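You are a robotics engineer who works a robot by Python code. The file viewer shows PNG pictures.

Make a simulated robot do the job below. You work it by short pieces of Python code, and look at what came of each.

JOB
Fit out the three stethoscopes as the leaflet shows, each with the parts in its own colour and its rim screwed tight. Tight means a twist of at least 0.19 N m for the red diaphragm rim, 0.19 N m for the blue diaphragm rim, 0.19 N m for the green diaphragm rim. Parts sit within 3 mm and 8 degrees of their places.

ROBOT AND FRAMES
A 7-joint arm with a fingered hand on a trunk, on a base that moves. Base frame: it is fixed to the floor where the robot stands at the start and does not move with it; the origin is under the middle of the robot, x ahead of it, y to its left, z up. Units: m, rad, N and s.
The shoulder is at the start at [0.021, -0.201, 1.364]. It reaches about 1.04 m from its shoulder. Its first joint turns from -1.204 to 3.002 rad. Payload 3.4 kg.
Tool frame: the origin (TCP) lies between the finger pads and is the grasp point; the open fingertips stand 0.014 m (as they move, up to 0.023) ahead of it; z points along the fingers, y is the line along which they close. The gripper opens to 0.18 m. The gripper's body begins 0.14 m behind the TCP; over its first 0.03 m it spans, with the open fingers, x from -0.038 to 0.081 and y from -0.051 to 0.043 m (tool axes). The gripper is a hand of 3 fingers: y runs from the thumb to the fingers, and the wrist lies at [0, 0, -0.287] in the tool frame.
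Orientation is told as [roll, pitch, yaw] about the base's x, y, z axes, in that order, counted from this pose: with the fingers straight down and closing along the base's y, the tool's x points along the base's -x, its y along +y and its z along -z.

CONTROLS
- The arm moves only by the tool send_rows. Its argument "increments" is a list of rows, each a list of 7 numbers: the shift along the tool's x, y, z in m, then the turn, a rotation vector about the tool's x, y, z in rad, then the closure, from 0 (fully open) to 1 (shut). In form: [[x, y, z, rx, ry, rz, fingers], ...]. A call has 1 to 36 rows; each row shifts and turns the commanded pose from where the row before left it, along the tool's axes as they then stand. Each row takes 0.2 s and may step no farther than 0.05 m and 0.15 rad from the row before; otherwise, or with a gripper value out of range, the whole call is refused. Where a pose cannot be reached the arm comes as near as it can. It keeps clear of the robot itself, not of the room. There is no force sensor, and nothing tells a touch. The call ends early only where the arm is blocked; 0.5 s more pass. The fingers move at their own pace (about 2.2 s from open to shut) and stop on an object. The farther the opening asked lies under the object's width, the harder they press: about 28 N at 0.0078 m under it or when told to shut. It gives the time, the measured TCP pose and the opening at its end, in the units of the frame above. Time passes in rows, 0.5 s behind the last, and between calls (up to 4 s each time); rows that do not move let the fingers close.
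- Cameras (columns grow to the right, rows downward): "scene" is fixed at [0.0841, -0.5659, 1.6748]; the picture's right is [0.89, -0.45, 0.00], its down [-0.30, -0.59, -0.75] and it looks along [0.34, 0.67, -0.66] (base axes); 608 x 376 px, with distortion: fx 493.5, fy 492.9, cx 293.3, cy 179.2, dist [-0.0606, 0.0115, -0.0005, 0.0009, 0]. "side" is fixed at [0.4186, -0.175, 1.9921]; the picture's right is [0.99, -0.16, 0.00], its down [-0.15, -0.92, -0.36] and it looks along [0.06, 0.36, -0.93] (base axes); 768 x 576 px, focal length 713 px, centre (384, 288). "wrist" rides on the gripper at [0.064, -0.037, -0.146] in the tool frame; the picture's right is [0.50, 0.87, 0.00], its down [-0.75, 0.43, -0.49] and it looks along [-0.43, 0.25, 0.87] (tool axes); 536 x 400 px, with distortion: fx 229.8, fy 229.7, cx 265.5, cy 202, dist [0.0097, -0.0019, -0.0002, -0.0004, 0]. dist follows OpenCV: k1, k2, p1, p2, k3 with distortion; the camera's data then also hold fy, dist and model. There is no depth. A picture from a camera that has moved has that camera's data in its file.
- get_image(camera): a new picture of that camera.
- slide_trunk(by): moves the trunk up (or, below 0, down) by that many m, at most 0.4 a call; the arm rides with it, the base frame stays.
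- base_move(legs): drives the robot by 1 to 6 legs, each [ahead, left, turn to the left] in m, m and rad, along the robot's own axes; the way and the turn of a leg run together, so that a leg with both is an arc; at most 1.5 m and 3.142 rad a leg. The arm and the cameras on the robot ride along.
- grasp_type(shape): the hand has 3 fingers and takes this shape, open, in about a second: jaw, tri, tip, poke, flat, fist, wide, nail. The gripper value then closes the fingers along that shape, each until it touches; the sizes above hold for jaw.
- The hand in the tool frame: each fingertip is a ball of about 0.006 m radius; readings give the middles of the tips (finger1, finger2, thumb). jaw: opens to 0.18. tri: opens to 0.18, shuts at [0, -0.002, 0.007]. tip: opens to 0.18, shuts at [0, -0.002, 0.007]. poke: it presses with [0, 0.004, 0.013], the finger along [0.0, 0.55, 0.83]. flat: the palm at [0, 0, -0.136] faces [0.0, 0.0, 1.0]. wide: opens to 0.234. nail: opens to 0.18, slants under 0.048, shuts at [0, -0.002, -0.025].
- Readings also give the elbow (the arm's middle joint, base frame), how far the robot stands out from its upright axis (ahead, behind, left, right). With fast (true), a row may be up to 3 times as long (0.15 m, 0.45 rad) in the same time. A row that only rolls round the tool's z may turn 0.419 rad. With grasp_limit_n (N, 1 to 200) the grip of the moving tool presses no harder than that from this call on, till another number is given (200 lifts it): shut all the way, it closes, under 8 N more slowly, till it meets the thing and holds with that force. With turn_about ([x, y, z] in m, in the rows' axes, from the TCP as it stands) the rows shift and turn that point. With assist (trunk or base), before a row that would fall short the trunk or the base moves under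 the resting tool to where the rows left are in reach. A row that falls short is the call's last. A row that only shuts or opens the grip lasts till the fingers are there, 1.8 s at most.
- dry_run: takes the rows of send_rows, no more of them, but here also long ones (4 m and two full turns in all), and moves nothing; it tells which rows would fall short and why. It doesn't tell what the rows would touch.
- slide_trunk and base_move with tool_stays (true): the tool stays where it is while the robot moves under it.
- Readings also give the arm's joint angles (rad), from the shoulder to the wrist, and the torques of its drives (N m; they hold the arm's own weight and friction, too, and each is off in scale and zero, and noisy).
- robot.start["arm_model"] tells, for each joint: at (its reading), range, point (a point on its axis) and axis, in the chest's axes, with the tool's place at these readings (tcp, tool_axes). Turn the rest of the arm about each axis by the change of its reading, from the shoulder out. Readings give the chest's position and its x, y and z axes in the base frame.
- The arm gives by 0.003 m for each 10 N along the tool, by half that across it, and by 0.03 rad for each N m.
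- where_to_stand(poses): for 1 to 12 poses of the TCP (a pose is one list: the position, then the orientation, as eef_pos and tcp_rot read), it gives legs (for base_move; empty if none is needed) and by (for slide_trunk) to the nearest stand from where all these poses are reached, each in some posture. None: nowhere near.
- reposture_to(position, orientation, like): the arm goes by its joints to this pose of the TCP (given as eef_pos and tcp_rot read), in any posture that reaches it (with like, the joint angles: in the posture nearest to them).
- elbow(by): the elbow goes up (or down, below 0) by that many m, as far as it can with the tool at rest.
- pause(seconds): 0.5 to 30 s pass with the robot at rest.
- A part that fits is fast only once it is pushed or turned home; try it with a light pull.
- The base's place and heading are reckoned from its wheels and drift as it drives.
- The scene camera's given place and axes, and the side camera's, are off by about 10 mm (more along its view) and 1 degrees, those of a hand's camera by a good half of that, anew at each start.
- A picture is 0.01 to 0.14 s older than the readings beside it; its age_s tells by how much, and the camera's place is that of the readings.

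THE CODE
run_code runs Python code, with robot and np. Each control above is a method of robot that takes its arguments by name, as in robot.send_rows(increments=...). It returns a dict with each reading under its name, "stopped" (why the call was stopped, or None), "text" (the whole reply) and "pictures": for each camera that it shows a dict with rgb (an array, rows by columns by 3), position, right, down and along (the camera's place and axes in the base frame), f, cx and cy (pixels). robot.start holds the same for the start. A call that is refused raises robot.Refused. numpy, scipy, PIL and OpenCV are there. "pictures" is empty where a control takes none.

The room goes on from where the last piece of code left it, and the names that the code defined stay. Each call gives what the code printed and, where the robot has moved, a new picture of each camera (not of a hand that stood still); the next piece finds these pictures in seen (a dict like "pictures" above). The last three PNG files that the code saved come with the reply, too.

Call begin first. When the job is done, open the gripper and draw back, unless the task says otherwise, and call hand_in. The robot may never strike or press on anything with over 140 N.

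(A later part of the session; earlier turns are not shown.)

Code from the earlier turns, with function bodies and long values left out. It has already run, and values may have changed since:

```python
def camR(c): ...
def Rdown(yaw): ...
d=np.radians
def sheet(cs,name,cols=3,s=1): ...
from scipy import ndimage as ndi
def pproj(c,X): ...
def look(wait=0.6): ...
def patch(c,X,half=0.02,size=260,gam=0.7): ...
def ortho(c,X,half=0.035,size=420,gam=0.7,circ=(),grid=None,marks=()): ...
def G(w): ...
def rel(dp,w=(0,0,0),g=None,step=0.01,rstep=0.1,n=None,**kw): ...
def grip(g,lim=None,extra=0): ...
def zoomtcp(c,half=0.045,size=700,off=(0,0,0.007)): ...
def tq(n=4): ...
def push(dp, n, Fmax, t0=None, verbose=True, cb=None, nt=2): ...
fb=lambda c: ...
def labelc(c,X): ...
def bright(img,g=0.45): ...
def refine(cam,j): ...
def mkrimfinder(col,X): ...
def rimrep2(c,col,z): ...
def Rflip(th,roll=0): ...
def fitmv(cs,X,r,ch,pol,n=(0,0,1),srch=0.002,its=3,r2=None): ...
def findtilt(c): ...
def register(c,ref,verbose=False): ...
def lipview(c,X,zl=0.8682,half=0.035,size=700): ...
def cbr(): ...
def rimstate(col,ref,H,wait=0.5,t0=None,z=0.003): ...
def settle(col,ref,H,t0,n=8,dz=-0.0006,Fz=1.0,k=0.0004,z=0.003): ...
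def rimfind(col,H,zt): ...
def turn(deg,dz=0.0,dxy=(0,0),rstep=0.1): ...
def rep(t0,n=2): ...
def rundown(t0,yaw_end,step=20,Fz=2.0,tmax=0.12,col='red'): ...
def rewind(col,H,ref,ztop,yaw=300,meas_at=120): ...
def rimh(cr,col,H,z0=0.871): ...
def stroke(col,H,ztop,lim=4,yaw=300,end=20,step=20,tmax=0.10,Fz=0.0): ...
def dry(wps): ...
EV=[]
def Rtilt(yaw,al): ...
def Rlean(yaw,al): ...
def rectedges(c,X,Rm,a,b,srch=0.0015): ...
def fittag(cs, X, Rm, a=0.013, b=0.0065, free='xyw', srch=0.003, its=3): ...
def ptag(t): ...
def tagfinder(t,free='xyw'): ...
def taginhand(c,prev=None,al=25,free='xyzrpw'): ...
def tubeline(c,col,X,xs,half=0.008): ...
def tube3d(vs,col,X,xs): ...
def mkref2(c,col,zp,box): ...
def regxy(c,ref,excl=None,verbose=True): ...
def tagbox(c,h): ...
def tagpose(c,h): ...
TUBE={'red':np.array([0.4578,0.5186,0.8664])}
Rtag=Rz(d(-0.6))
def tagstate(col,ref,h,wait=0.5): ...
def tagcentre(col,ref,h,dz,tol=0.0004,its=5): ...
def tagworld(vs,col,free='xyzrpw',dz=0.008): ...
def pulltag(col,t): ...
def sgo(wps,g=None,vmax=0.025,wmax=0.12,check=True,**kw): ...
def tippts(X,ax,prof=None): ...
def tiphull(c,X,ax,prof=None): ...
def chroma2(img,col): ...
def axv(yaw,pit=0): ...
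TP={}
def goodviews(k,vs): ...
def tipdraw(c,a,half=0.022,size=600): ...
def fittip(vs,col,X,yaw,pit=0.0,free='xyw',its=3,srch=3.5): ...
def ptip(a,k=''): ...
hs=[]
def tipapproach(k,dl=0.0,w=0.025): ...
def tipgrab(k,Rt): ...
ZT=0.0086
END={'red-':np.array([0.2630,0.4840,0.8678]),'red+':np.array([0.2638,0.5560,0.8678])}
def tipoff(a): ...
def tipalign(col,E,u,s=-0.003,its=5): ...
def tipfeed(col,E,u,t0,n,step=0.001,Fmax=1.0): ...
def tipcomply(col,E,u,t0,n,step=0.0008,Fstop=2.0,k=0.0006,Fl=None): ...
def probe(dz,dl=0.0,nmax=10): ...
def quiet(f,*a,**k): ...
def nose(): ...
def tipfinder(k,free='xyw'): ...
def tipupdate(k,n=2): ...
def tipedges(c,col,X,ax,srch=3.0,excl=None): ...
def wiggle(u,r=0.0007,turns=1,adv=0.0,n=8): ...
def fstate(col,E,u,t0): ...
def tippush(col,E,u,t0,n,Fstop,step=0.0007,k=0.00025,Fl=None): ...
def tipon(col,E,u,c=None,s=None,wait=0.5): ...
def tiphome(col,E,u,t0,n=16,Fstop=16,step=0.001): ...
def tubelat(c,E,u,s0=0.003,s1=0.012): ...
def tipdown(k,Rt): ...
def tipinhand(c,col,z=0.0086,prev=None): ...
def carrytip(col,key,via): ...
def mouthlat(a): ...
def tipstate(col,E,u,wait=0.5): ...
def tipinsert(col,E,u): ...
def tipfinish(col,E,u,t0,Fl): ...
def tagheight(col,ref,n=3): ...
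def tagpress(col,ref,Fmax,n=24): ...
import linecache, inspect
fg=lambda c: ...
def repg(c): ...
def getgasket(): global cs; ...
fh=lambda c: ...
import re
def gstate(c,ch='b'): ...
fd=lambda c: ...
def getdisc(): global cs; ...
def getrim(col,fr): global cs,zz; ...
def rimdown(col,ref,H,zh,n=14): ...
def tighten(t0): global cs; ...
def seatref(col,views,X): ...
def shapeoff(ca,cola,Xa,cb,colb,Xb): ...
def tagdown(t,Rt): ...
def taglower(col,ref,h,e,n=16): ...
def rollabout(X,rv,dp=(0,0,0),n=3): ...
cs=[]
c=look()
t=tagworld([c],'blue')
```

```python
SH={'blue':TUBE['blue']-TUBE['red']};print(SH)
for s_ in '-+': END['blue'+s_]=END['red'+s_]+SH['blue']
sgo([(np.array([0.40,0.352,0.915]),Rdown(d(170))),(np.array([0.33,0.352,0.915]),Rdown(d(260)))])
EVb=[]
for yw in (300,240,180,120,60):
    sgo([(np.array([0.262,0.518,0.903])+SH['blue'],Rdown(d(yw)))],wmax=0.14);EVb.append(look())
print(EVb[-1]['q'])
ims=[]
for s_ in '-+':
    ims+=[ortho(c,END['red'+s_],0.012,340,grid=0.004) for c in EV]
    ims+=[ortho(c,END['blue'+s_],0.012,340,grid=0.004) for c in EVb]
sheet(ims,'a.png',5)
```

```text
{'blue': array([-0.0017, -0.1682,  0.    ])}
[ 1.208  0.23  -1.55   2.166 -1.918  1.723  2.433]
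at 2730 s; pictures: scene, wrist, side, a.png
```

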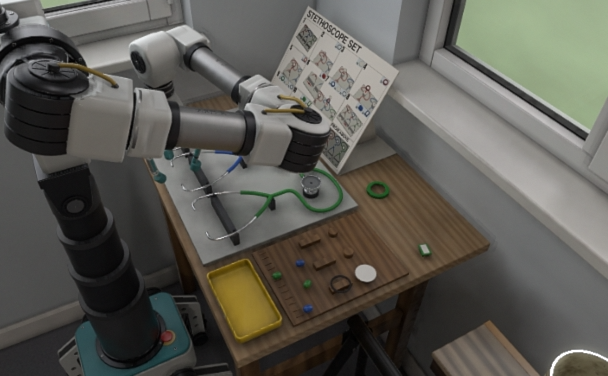

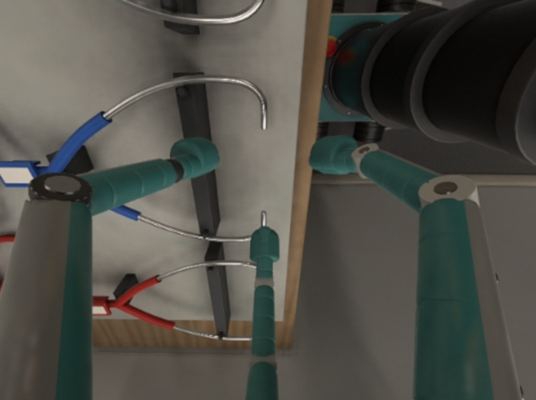

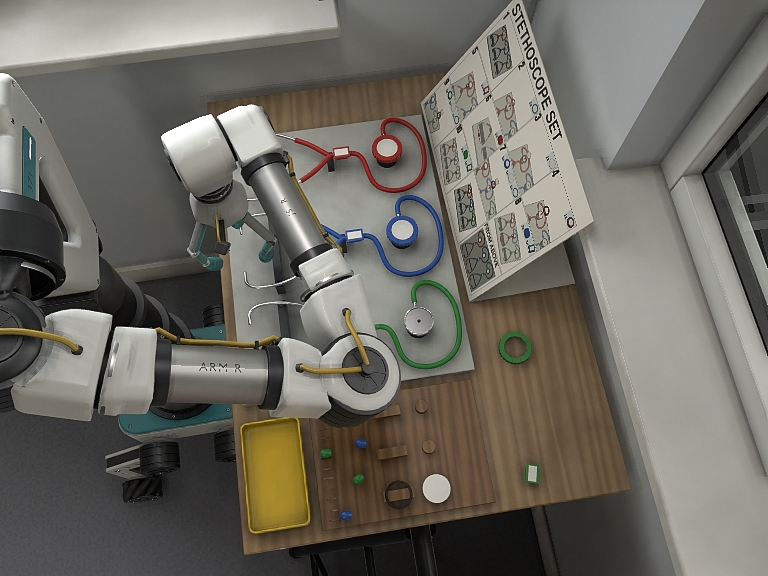

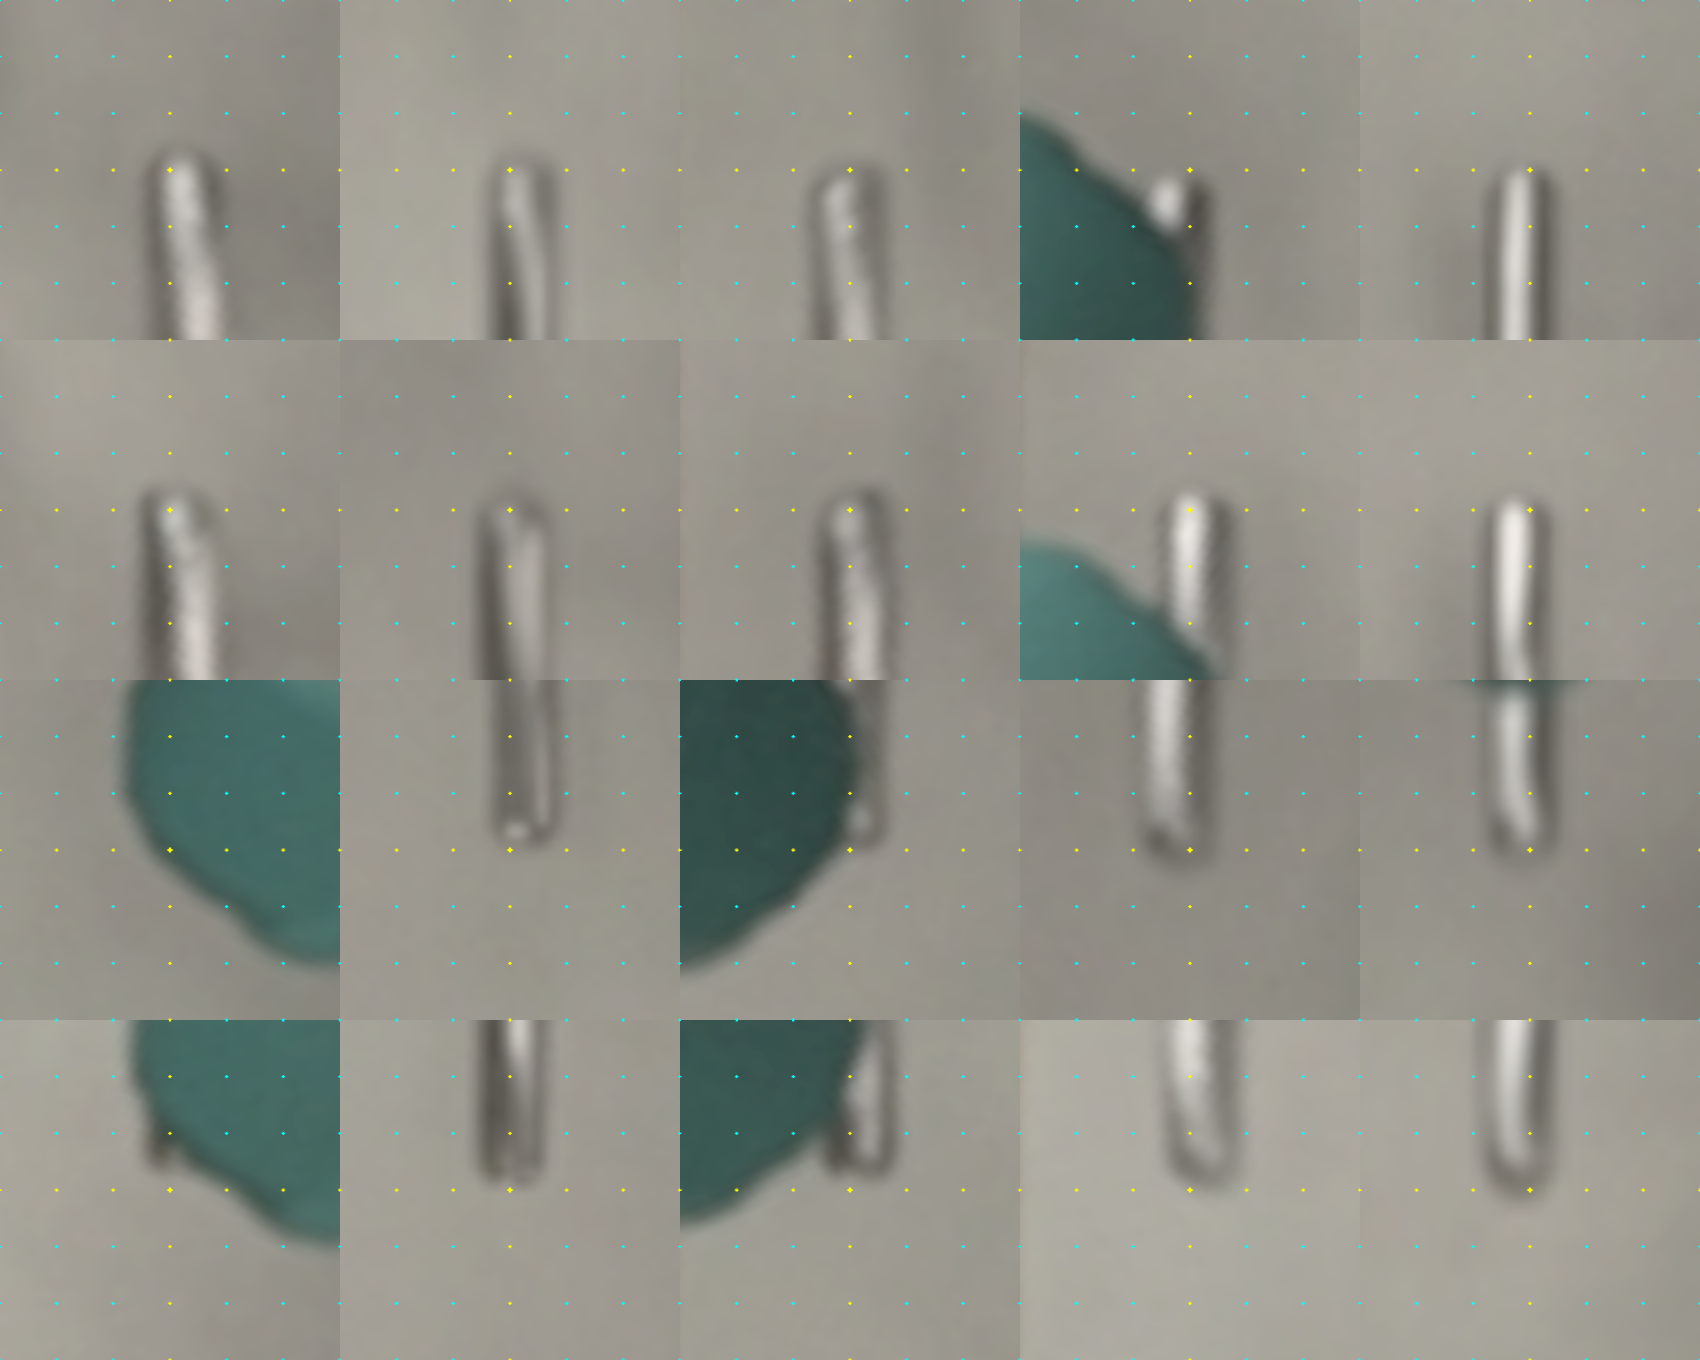

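```python
for s_ in '-+': END['blue'+s_]=END['red'+s_]+SH['blue']+np.array([0.0001,0.0007,0])
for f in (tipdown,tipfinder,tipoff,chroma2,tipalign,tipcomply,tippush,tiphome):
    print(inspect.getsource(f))
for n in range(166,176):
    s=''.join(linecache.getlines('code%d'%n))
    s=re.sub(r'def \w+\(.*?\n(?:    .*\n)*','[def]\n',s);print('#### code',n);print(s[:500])
```

```text
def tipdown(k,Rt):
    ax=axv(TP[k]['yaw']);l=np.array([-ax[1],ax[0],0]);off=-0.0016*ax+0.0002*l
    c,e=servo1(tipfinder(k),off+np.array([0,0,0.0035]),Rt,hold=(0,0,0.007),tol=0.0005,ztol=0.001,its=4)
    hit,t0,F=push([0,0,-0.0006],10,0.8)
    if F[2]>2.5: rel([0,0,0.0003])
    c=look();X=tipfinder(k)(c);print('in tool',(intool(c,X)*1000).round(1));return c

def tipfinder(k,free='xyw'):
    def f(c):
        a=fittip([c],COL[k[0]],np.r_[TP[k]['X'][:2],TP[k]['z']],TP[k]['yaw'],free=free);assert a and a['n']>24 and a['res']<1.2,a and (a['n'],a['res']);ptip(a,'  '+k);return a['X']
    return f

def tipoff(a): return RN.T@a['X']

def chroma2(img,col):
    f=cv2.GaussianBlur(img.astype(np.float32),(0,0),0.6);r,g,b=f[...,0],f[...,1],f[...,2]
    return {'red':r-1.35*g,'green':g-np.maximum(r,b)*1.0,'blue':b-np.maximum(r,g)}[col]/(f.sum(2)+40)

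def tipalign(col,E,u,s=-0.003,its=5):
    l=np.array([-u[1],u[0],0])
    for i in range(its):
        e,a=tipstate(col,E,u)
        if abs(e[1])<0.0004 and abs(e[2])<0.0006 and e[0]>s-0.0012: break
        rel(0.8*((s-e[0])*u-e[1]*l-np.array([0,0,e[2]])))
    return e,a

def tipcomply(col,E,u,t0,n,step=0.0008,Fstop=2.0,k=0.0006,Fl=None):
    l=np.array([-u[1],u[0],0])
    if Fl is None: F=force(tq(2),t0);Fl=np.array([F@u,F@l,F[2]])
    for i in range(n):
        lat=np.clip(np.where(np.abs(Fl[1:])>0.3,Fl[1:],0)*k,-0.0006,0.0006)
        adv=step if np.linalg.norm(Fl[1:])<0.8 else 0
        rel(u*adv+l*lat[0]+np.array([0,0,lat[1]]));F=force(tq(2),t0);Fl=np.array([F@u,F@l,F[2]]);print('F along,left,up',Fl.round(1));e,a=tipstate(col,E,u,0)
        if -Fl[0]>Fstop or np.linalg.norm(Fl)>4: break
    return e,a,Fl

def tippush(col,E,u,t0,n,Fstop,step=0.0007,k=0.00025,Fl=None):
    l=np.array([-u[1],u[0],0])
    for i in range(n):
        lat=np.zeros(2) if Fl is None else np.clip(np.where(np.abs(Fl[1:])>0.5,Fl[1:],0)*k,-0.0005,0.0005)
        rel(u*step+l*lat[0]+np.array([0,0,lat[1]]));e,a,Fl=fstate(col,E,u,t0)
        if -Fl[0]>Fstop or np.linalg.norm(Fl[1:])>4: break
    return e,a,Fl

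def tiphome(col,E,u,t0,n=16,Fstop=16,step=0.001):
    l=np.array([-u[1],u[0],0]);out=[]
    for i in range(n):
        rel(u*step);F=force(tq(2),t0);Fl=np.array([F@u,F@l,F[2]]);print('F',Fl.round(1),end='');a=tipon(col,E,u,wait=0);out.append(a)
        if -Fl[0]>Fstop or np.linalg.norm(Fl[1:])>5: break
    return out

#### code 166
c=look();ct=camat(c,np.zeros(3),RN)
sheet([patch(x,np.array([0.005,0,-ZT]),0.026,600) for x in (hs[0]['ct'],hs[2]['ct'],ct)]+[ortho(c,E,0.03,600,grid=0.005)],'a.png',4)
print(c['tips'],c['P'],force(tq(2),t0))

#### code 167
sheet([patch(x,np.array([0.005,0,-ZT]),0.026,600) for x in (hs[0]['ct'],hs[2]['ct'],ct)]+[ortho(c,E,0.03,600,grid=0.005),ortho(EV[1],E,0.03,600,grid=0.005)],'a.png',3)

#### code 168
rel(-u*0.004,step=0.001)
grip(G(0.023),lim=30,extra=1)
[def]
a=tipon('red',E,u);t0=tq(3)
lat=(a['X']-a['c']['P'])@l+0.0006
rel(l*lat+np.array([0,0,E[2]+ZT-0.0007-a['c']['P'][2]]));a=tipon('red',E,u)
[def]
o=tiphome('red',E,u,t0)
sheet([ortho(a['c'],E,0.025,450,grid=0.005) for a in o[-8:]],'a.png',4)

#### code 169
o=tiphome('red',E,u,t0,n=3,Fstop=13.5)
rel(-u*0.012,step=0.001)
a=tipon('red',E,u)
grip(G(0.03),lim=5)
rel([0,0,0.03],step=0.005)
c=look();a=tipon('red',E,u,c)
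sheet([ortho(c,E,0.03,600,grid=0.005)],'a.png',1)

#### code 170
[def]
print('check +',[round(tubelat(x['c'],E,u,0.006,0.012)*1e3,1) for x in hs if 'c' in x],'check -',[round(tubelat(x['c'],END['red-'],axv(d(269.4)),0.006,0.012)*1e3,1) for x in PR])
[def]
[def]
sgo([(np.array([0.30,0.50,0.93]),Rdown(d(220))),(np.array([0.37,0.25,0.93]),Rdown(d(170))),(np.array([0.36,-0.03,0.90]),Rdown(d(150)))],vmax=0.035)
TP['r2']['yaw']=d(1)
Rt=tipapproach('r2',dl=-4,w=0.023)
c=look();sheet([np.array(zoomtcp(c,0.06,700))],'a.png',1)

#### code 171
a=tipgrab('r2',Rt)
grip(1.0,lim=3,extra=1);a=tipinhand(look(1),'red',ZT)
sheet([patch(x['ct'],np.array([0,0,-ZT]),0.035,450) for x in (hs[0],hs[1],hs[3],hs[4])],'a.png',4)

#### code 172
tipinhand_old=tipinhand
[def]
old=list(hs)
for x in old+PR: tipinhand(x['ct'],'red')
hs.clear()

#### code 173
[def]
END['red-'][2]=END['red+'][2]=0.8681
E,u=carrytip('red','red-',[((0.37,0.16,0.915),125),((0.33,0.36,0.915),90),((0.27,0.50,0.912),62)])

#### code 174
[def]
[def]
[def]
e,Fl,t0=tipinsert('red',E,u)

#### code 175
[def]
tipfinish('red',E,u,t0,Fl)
at 2730 s; pictures: none, as the robot has not moved
```

```python
sgo([(np.array([0.30,0.33,0.925]),Rdown(d(90))),(np.array([0.38,0.15,0.92]),Rdown(d(130))),(np.array([0.411,0.0035,0.90]),Rdown(d(139)))],vmax=0.035)
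Rt=tipapproach('b1',dl=0,w=0.024)
Rt=tipupdate('b1')
c=look();print((c['tips']@c['R'].T+c['P']))
sheet([np.array(zoomtcp(c,0.06,700)),ortho(c,np.r_[TP['b1']['X'][:2],0.8387],0.06,700,grid=0.01)],'a.png',2)
```

```text
b1 [0.4119 0.0033 0.8346] yaw -12.3 pit -0.0 res 0.24 n 53 bias 0.49
servo err mm [ -0.07  -2.92 -15.58] rot [ 0.0022 -0.0016 -0.0002]
  b1 [0.4116 0.0038 0.8346] yaw -11.4 pit -0.0 res 0.30 n 64 bias 0.49
servo err mm [-1.24  0.62 -0.81] rot [ 0.0016 -0.0022 -0.0002]
  b1 [0.4116 0.0035 0.8346] yaw -12.0 pit -0.0 res 0.28 n 64 bias 0.36
servo err mm [0.33 0.4  0.62] rot [ 0.0024 -0.0015  0.0001]
b1 [0.4118 0.0031 0.8346] yaw -11.3 pit -0.0 res 0.22 n 64 bias 0.46
[[ 0.4169 -0.0138  0.8501]
 [ 0.3933  0.0067  0.8499]
 [ 0.4223  0.017   0.8501]]
at 2744 s; pictures: scene, wrist, side, a.png
```

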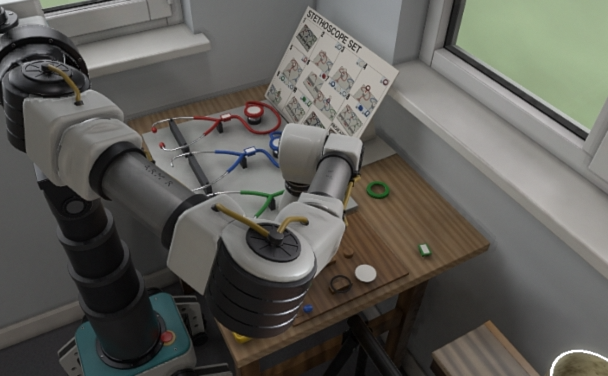

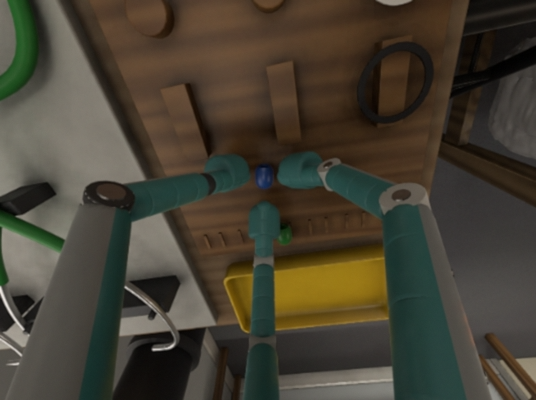

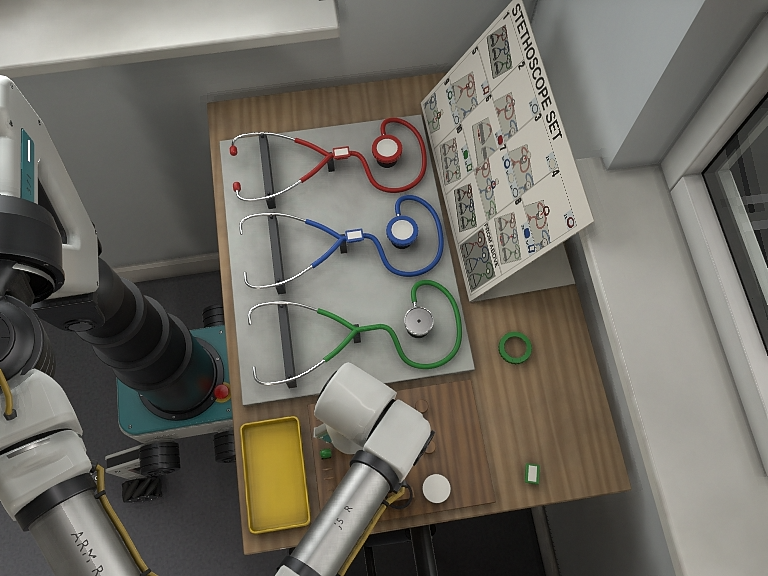

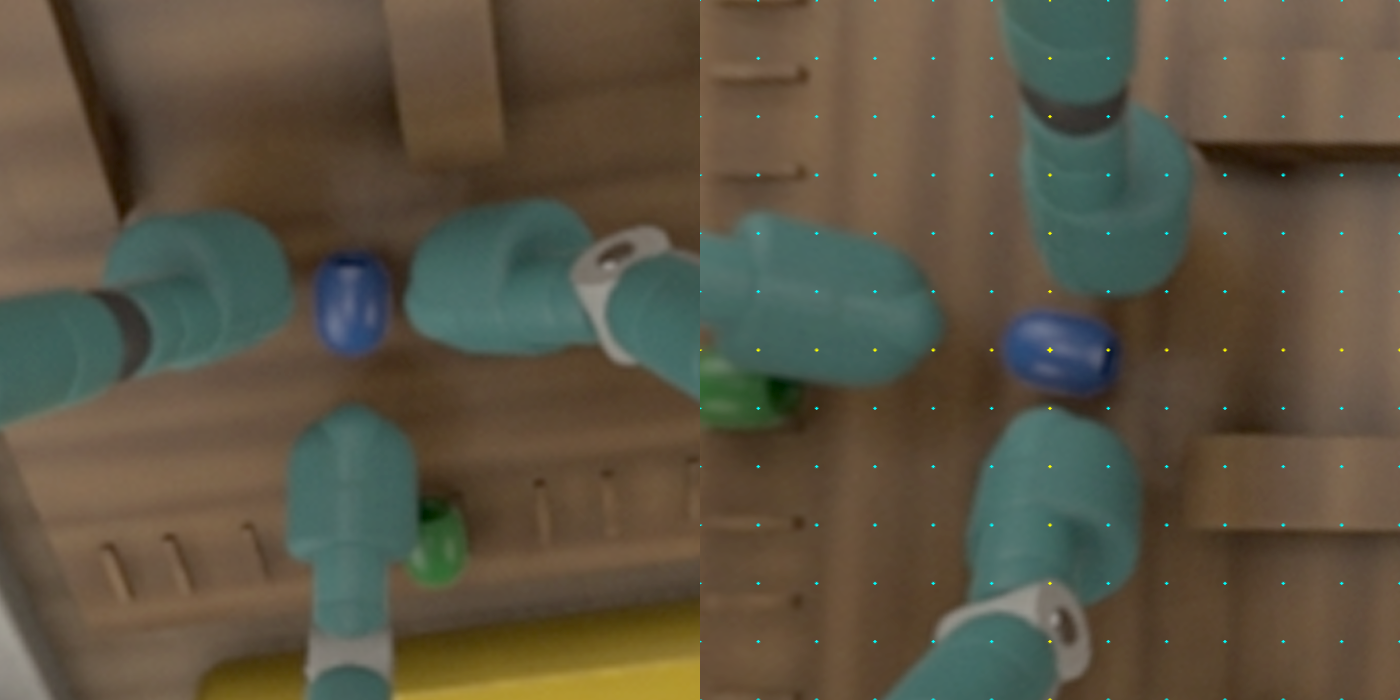

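```python
a=tipgrab('b1',Rt)
grip(1.0,lim=3,extra=1);a=tipinhand(look(1),'blue')
sheet([patch(x['ct'],np.array([0,0,-ZT]),0.03,440) for x in (hs[0],hs[1],hs[3],hs[4])],'a.png',4)
```

```text
b1 [0.4118 0.0032 0.8346] yaw -11.6 pit -0.0 res 0.28 n 64 bias 0.41
servo err mm [ -0.09   0.2  -11.88] rot [ 0.0024 -0.0015 -0.0075]
  b1 [0.4115 0.0028 0.8346] yaw -12.3 pit -0.0 res 0.39 n 64 bias 0.56
servo err mm [0.7  0.8  0.47] rot [ 0.0024 -0.0016 -0.0066]
  b1 [0.4108 0.0029 0.8346] yaw -12.1 pit -0.0 res 0.38 n 60 bias 0.63
servo err mm [-0.54 -0.27 -0.86] rot [ 0.0023 -0.0024 -0.0075]
  b1 [0.4116 0.0026 0.8346] yaw -12.0 pit -0.0 res 0.39 n 61 bias 0.64
servo err mm [ 0.09 -0.11 -0.07] rot [ 0.0015 -0.0012 -0.0077]
0 P [0.4093 0.0027 0.8452] F [ 0.1 -0.   0. ] t7 0.15 
1 P [0.4082 0.0043 0.844 ] F [ 0.1 -0.1  0.2] t7 0.14 
2 P [0.4082 0.0043 0.844 ] F [ 0.  -0.   0.2] t7 0.14 
3 P [0.4096 0.0042 0.8433] F [ 0.1  0.  -0.2] t7 0.16 
4 P [0.4096 0.0042 0.8433] F [-0.  -0.1  0.3] t7 0.16 
5 P [0.4089 0.0049 0.843 ] F [0.9 0.1 1.9] t7 0.12 
  b1 [0.4114 0.0038 0.8346] yaw -12.0 pit -0.0 res 0.43 n 59 bias 0.72
in tool [ 2.4 -0.9  7.4]
TCP z 0.8420320685956777
t 2759 in hand (mouth +x) mm [ 1.8 -0.3 -8.6] yaw -0.7 L 20.8 area 250 R [18.4 17.3 18. ]
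t 2761 in hand (mouth +x) mm [ 3.5 -0.4 -8.6] yaw -1.6 L 20.6 area 202 R [13.4  8.9 10. ]
t 2763 in hand (mouth +x) mm [ 3.9 -0.4 -8.6] yaw -2.0 L 20.6 area 207 R [11.3  8.9 10. ]
t 2764 in hand (mouth +x) mm [ 4.2 -0.3 -8.6] yaw -0.7 L 20.8 area 203 R [12.5  8.6 10. ]
t 2766 in hand (mouth +x) mm [ 4.4 -0.1 -8.6] yaw -0.7 L 20.8 area 195 R [10.6  8.6 10. ]
at 2766 s; pictures: scene, wrist, side, a.png
```

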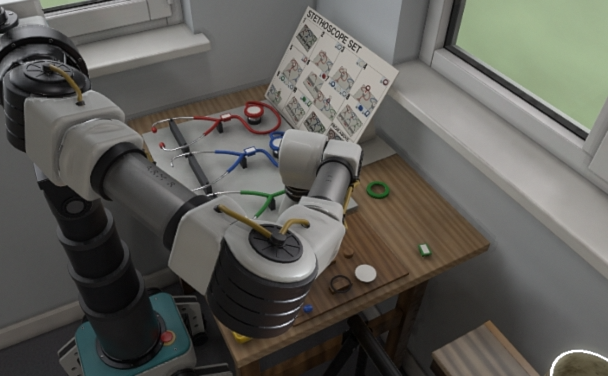

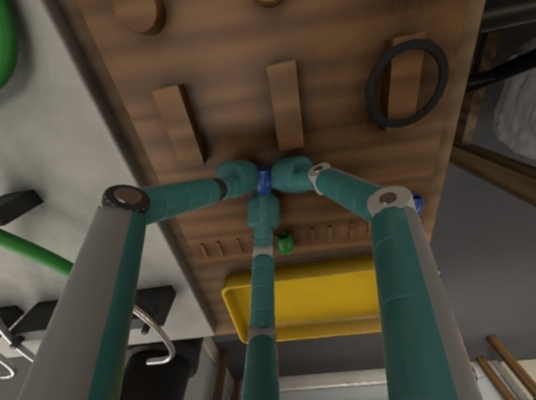

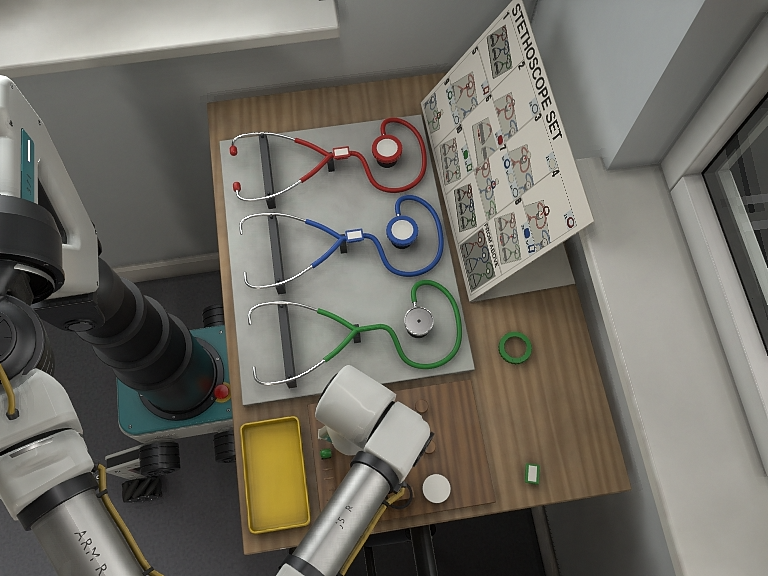

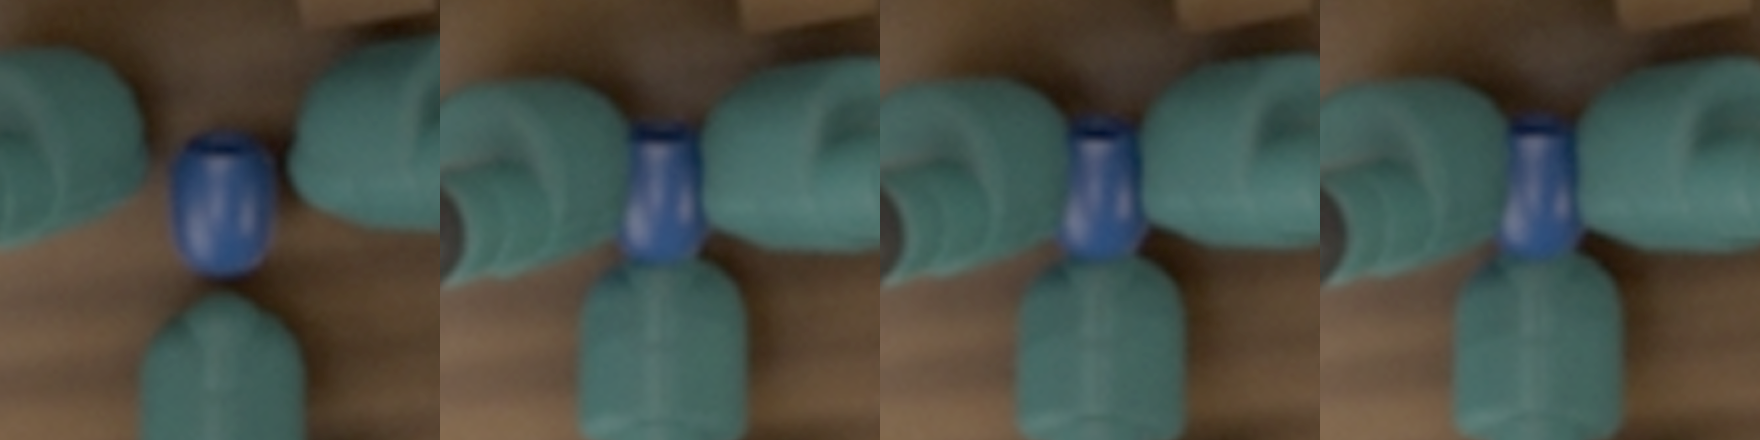

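```python
E,u=carrytip('blue','blue-',[((0.38,0.12,0.915),120),((0.32,0.25,0.915),88),((0.268,0.335,0.912),62)])
```

```text
t 2768 in hand (mouth +x) mm [ 4.1  0.1 -8.6] yaw -1.6 L 20.2 area 186 R [10.6  8.6 10. ]
t 2771 in hand (mouth +x) mm [ 3.9 -0.4 -8.6] yaw -0.5 L 20.2 area 186 R [12.4  9.2 10. ]
t 2774 in hand (mouth +x) mm [ 3.4 -0.2 -8.6] yaw -4.2 L 20.4 area 191 R [12.4  9.3 10. ]
t 2777 in hand (mouth +x) mm [ 3.7 -0.4 -8.6] yaw -1.9 L 20.2 area 189 R [12.4  9.3 10. ]
t 2781 in hand (mouth +x) mm [ 3.7 -0.3 -8.6] yaw -2.3 L 20.2 area 189 R [12.4  8.7 10. ]
   mouth past end -8.4 lat 0.2 (tube 0.0) dz -0.4 mm
t 2782 in hand (mouth +x) mm [ 3.7 -0.3 -8.6] yaw -2.0 L 20.2 area 191 R [12.4  8.3 10. ]
   mouth past end -4.2 lat 0.6 (tube 0.0) dz 0.1 mm
t 2783 in hand (mouth +x) mm [ 3.7 -0.3 -8.6] yaw -2.2 L 20.2 area 191 R [12.4  8.3 10. ]
   mouth past end -4.2 lat 0.7 (tube 0.0) dz 0.1 mm
t 2784 in hand (mouth +x) mm [ 3.7 -0.3 -8.6] yaw -2.3 L 20.2 area 191 R [12.4  8.3 10. ]
   mouth past end -6.0 lat -1.3 (tube -0.4) dz 1.0 mm
t 2786 in hand (mouth +x) mm [ 3.4 -0.4 -8.6] yaw -3.3 L 19.6 area 188 R [12.4  8.3 10. ]
   mouth past end -2.7 lat -0.7 (tube 0.0) dz -1.9 mm
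at 2786 s; pictures: scene, wrist, side, a.png
```

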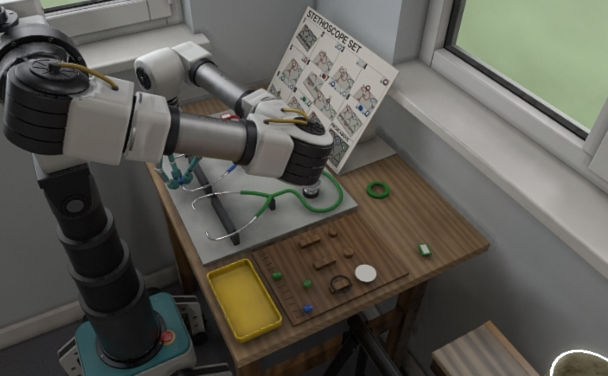

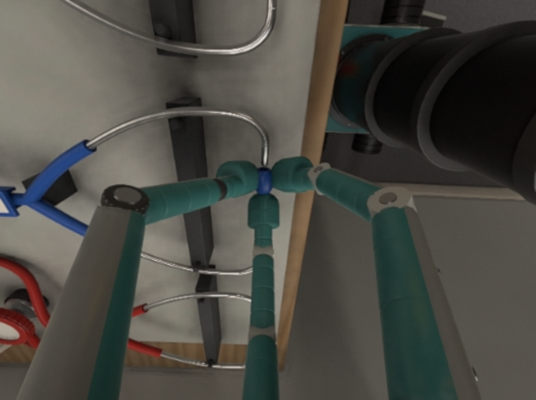

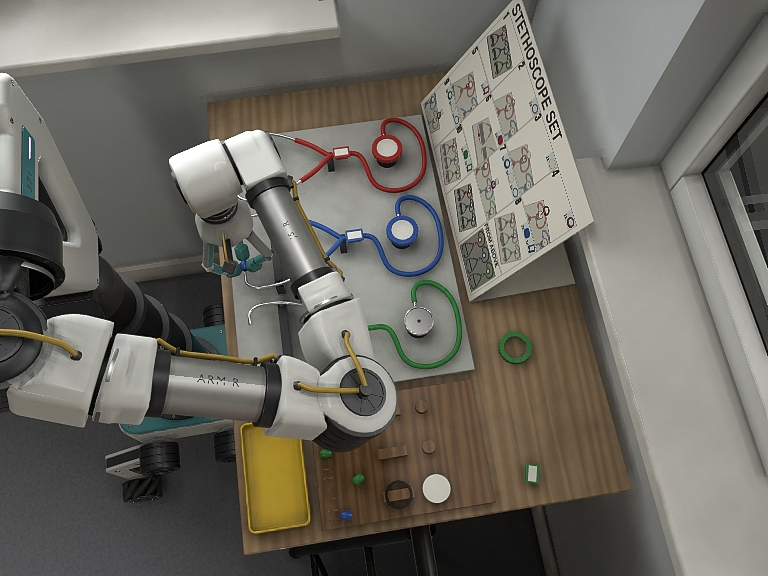

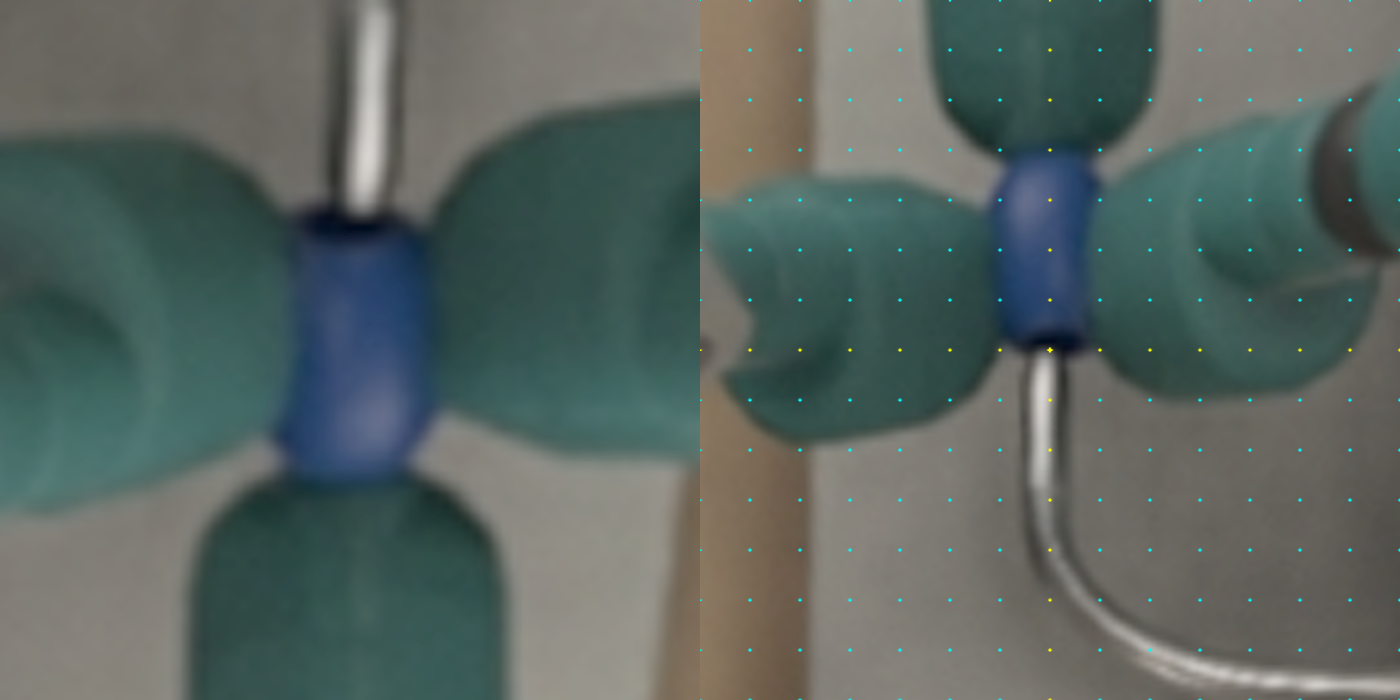

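```python
ims=[]
for x in hs[-5:]:
    c=x['c'];print(c['P'],c['tp'],tubelat(c,E,u));ims.append(ortho(c,E,0.02,350,grid=0.005))
sheet(ims,'a.png',5)
```

```text
[0.2611 0.3371 0.8763] [0.2611 0.3373 0.8762] 0.0
[0.2613 0.3329 0.8769] [0.2614 0.3334 0.8769] 0.0
[0.2613 0.3329 0.8769] [0.2614 0.3334 0.8769] 0.0
[0.259  0.3348 0.8777] [0.2587 0.3351 0.8779] -0.0004
[0.2612 0.3311 0.8749] [0.2613 0.3309 0.8753] 0.0
at 2786 s; pictures: a.png
```

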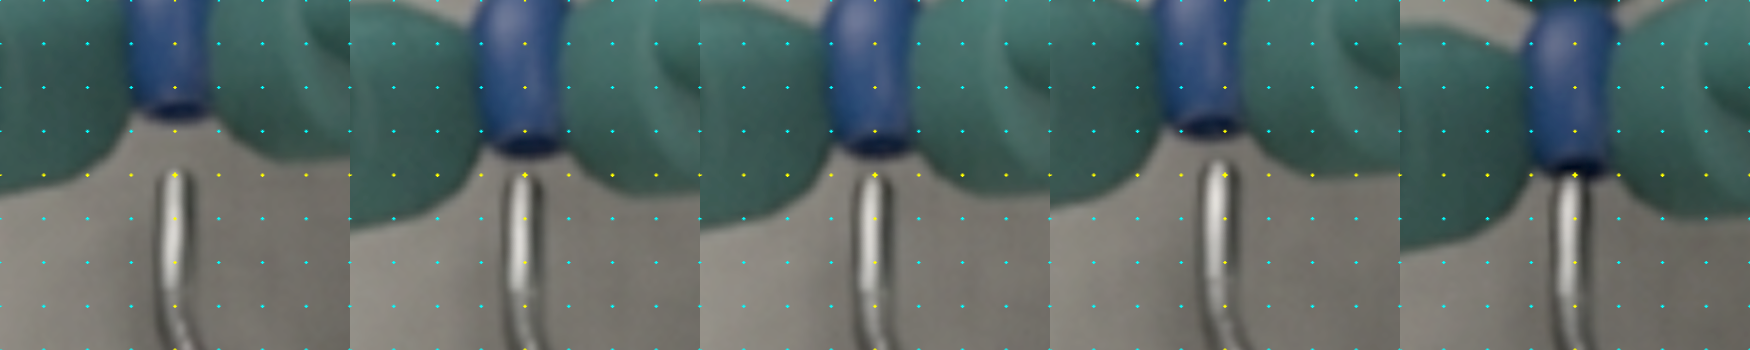

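```python
tubelat_old=tubelat
def tubelat(c,E,u,s0=0.003,s1=0.012):
    l=np.array([-u[1],u[0],0]);ss=np.arange(s0,s1,0.0005);ts=np.arange(-0.0075,0.00751,0.0001)
    P=E+ss[:,None,None]*u+ts[None,:,None]*l;uv=pproj((c['position'],camR(c)),P.reshape(-1,3))
    V=ndi.map_coordinates(c['rgb'].astype(float).mean(2),[uv[:,1],uv[:,0]],order=3).reshape(len(ss),len(ts))
    g=ndi.gaussian_filter1d(V,2.5,axis=1,order=1).mean(0);g=np.tanh(g/2.0);n=len(ts)//2
    sc=[max(-g[n+k-h]+g[n+k+h] for h in (23,24,25,26,27))-abs(k)*0.001 for k in range(-25,26)]
    return (np.argmax(sc)-25)*0.0001
print([round(tubelat(x['c'],E,u)*1e3,1) for x in hs[-5:]])
print([[round(tubelat(c,END['blue'+s_],axv(d(an)))*1e3,1) for c in EVb] for s_,an in (('-',269.4),('+',89.4))])
def tipalign(col,E,u,s=-0.003,its=9,nmin=5):
    l=np.array([-u[1],u[0],0]);B=np.stack([u,l,[0,0,1.]],1);cum=np.zeros(3);obs=[]
    for i in range(its):
        e,a=tipstate(col,E,u);obs.append(e-cum)
        est=np.mean(obs,0)+cum;est[1]=np.mean([o[1] for o in obs[-3:]])+cum[1]
        print('   est',(est*1e3).round(1))
        if (i>=nmin-1 and i%2==0 and abs(est[1])<0.0003 and abs(est[2])<0.0003 and abs(est[0]-s)<0.001) or i==its-1: break
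        dv=np.array([s-(0.0015 if i%2==0 else 0)-est[0],-est[1],-est[2]]);rel(B@dv);cum+=dv
    return est,a
e,a=tipalign('blue',E,u,s=-0.0045)
sheet([patch(a['ct'],np.array([0.004,0,-ZT]),0.024,700),ortho(a['c'],E,0.035,700,grid=0.005)],'a.png',2)
```

```text
[np.float64(0.0), np.float64(-0.3), np.float64(-0.2), np.float64(-0.8), np.float64(-0.5)]
[[np.float64(-0.9), np.float64(0.7), np.float64(0.7), np.float64(0.3), np.float64(-1.1)], [np.float64(0.5), np.float64(0.0), np.float64(-0.6), np.float64(-0.3), np.float64(1.3)]]
t 2787 in hand (mouth +x) mm [ 3.7 -0.3 -8.6] yaw -2.3 L 20.2 area 191 R [12.4  8.3 10. ]
   mouth past end -3.5 lat 1.1 (tube -0.4) dz 0.8 mm
   est [-3.5  1.1  0.8]
t 2788 in hand (mouth +x) mm [ 3.8 -0.3 -8.6] yaw -1.8 L 20.4 area 190 R [12.4  8.3 10. ]
   mouth past end -6.7 lat 0.4 (tube 0.1) dz -0.2 mm
   est [-6.4  0.2 -0.1]
t 2789 in hand (mouth +x) mm [ 3.8 -0.3 -8.6] yaw -1.7 L 20.4 area 191 R [12.4  8.3 10. ]
   mouth past end -5.4 lat -0.1 (tube -0.1) dz 0.2 mm
   est [-4.8 -0.   0.1]
t 2790 in hand (mouth +x) mm [ 3.9 -0.2 -8.6] yaw -2.5 L 20.2 area 190 R [12.4  9.2 10. ]
   mouth past end -5.9 lat -0.2 (tube -0.1) dz -0.2 mm
   est [-6.  -0.  -0.1]
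t 2791 in hand (mouth +x) mm [ 3.9 -0.2 -8.6] yaw -1.5 L 20.2 area 190 R [10.5  9.  10. ]
   mouth past end -5.5 lat 0.4 (tube 0.6) dz -0.3 mm
   est [-4.7  0.  -0.1]
at 2791 s; pictures: scene, wrist, side, a.png
```

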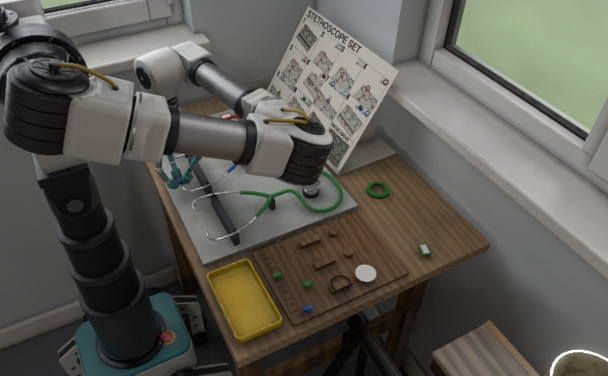

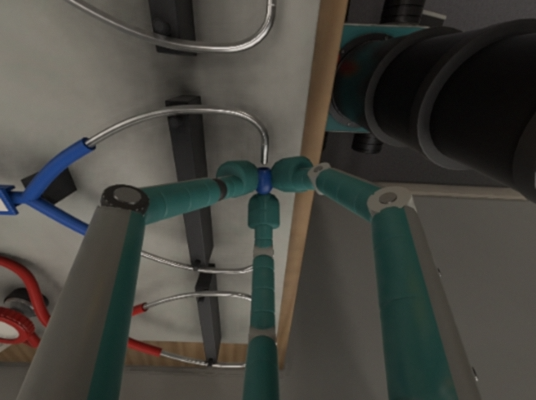

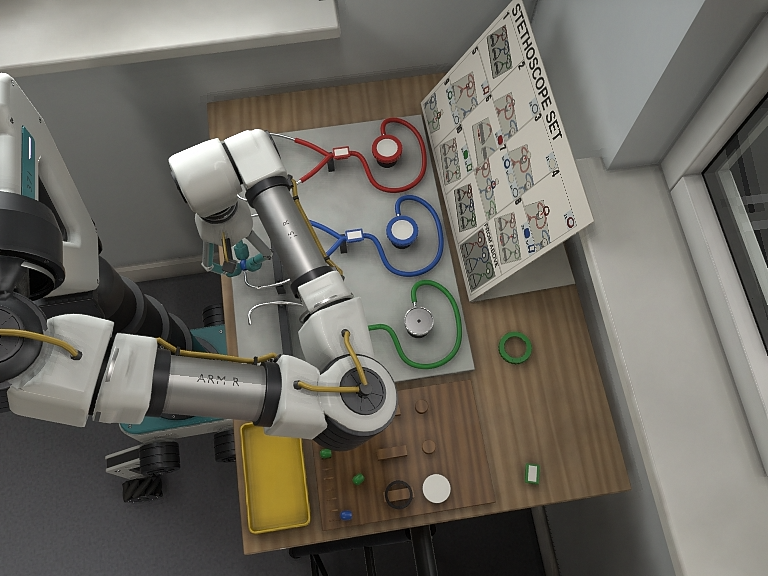

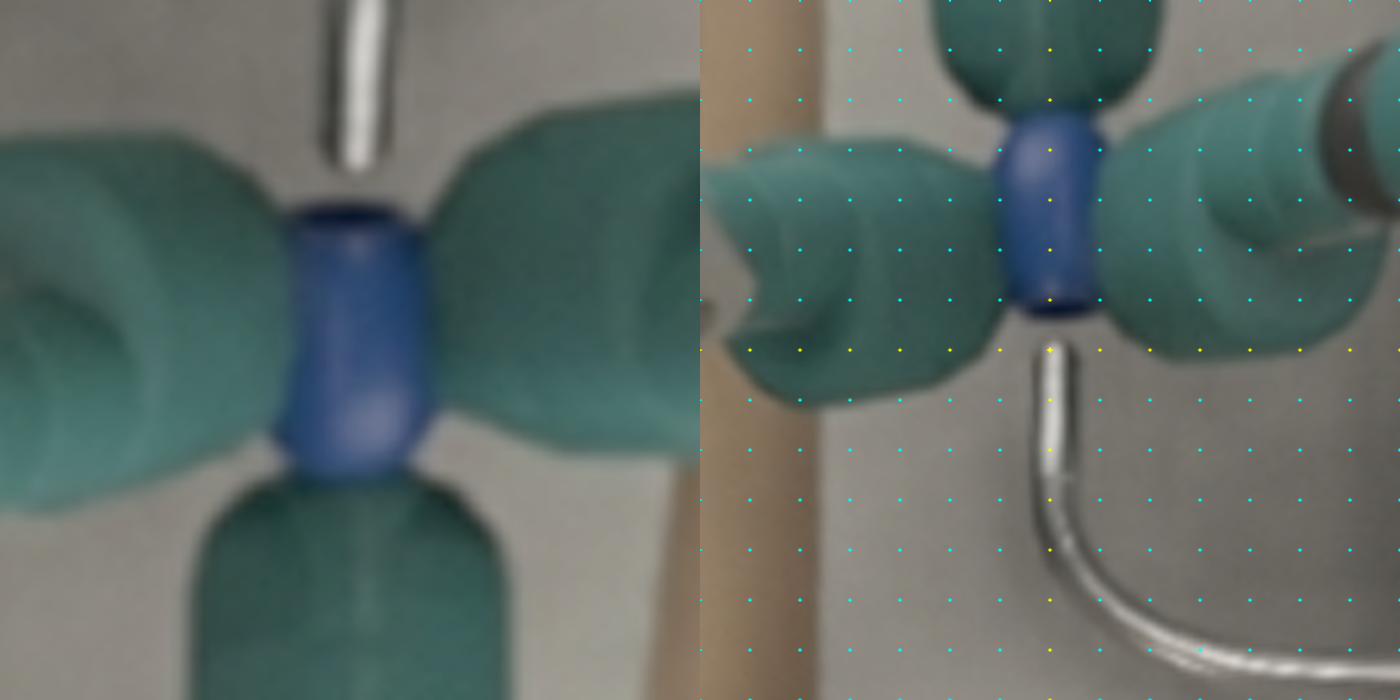

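```python
def tipinsert2(col,E,u):
    hs.clear();l=np.array([-u[1],u[0],0])
    t0=tq(3)
    e,a,Fl=tipcomply(col,E,u,t0,8,step=0.001,Fstop=0.7,k=0.0004)
    grip(1.0,lim=6,extra=0)
    e,a,Fl=tippush(col,E,u,t0,10,4.0,step=0.0008,Fl=Fl)
    sheet([patch(x['ct'],np.array([0.004,0,-ZT]),0.024,440) for x in (hs[::max(1,len(hs)//7)][:7]+[hs[-1]])],'a.png',4)
    return e,Fl,t0
e,Fl,t0=tipinsert2('blue',E,u)
```

```text
F along,left,up [-0.  -0.   0.3]
t 2796 in hand (mouth +x) mm [ 3.9 -0.2 -8.6] yaw -1.9 L 20.2 area 189 R [10.5  8.9 10. ]
   mouth past end -3.1 lat 0.3 (tube 0.0) dz -0.4 mm
F along,left,up [-0.2 -0.1 -0.5]
t 2797 in hand (mouth +x) mm [ 3.8 -0.3 -8.6] yaw -1.9 L 20.0 area 189 R [10.5  8.9 10. ]
   mouth past end -2.4 lat -0.5 (tube -0.7) dz -0.3 mm
F along,left,up [-0.1  0.   0.3]
t 2798 in hand (mouth +x) mm [ 3.5 -0.3 -8.6] yaw -2.7 L 19.4 area 185 R [10.5  8.9 10. ]
   mouth past end -2.5 lat -0.6 (tube 0.0) dz -0.5 mm
F along,left,up [-1.2  0.1  0.2]
t 2800 in hand (mouth +x) mm [ 3.2 -0.4 -8.6] yaw -2.7 L 19.2 area 181 R [11.6  8.9 10. ]
   mouth past end -2.0 lat -1.1 (tube 0.2) dz -1.2 mm
F along,left,up [-1.3 -0.  -0.4]
t 2801 in hand (mouth +x) mm [ 3.1 -0.4 -8.6] yaw -2.7 L 19.0 area 180 R [11.6  8.9 10. ]
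   mouth past end -1.9 lat -1.0 (tube 0.2) dz -1.0 mm
F along,left,up [-2.3  0.1  0.1]
t 2803 in hand (mouth +x) mm [ 3.3 -0.5 -8.6] yaw -3.1 L 19.0 area 176 R [9.8 7.7 9. ]
   mouth past end -0.0 lat -1.1 (tube -0.5) dz -1.2 mm
F along,left,up [-3.   0.4  0.4]
t 2804 in hand (mouth +x) mm [ 3.  -0.4 -8.6] yaw -3.2 L 18.8 area 170 R [ 9.8  8.6 10.2]
   mouth past end -0.6 lat -1.2 (tube 0.3) dz -1.4 mm
F along,left,up [-3.7 -0.3 -0.1]
t 2806 in hand (mouth +x) mm [ 2.7 -0.5 -8.6] yaw -3.9 L 18.6 area 170 R [10.7  8.6  9.6]
   mouth past end 0.9 lat -0.9 (tube -0.6) dz -0.9 mm
F along,left,up [-3.9  0.2 -0.4]
t 2807 in hand (mouth +x) mm [ 2.5 -0.4 -8.6] yaw -4.0 L 18.6 area 171 R [11.2  8.6  9.6]
   mouth past end 0.6 lat -1.1 (tube -0.2) dz -0.8 mm
F along,left,up [-4.4 -0.1  0.6]
t 2809 in hand (mouth +x) mm [ 2.2 -0.4 -8.6] yaw -3.8 L 18.4 area 170 R [11.2  8.6  9.6]
   mouth past end 1.5 lat -1.2 (tube -0.7) dz -1.0 mm
at 2809 s; pictures: scene, wrist, side, a.png
```

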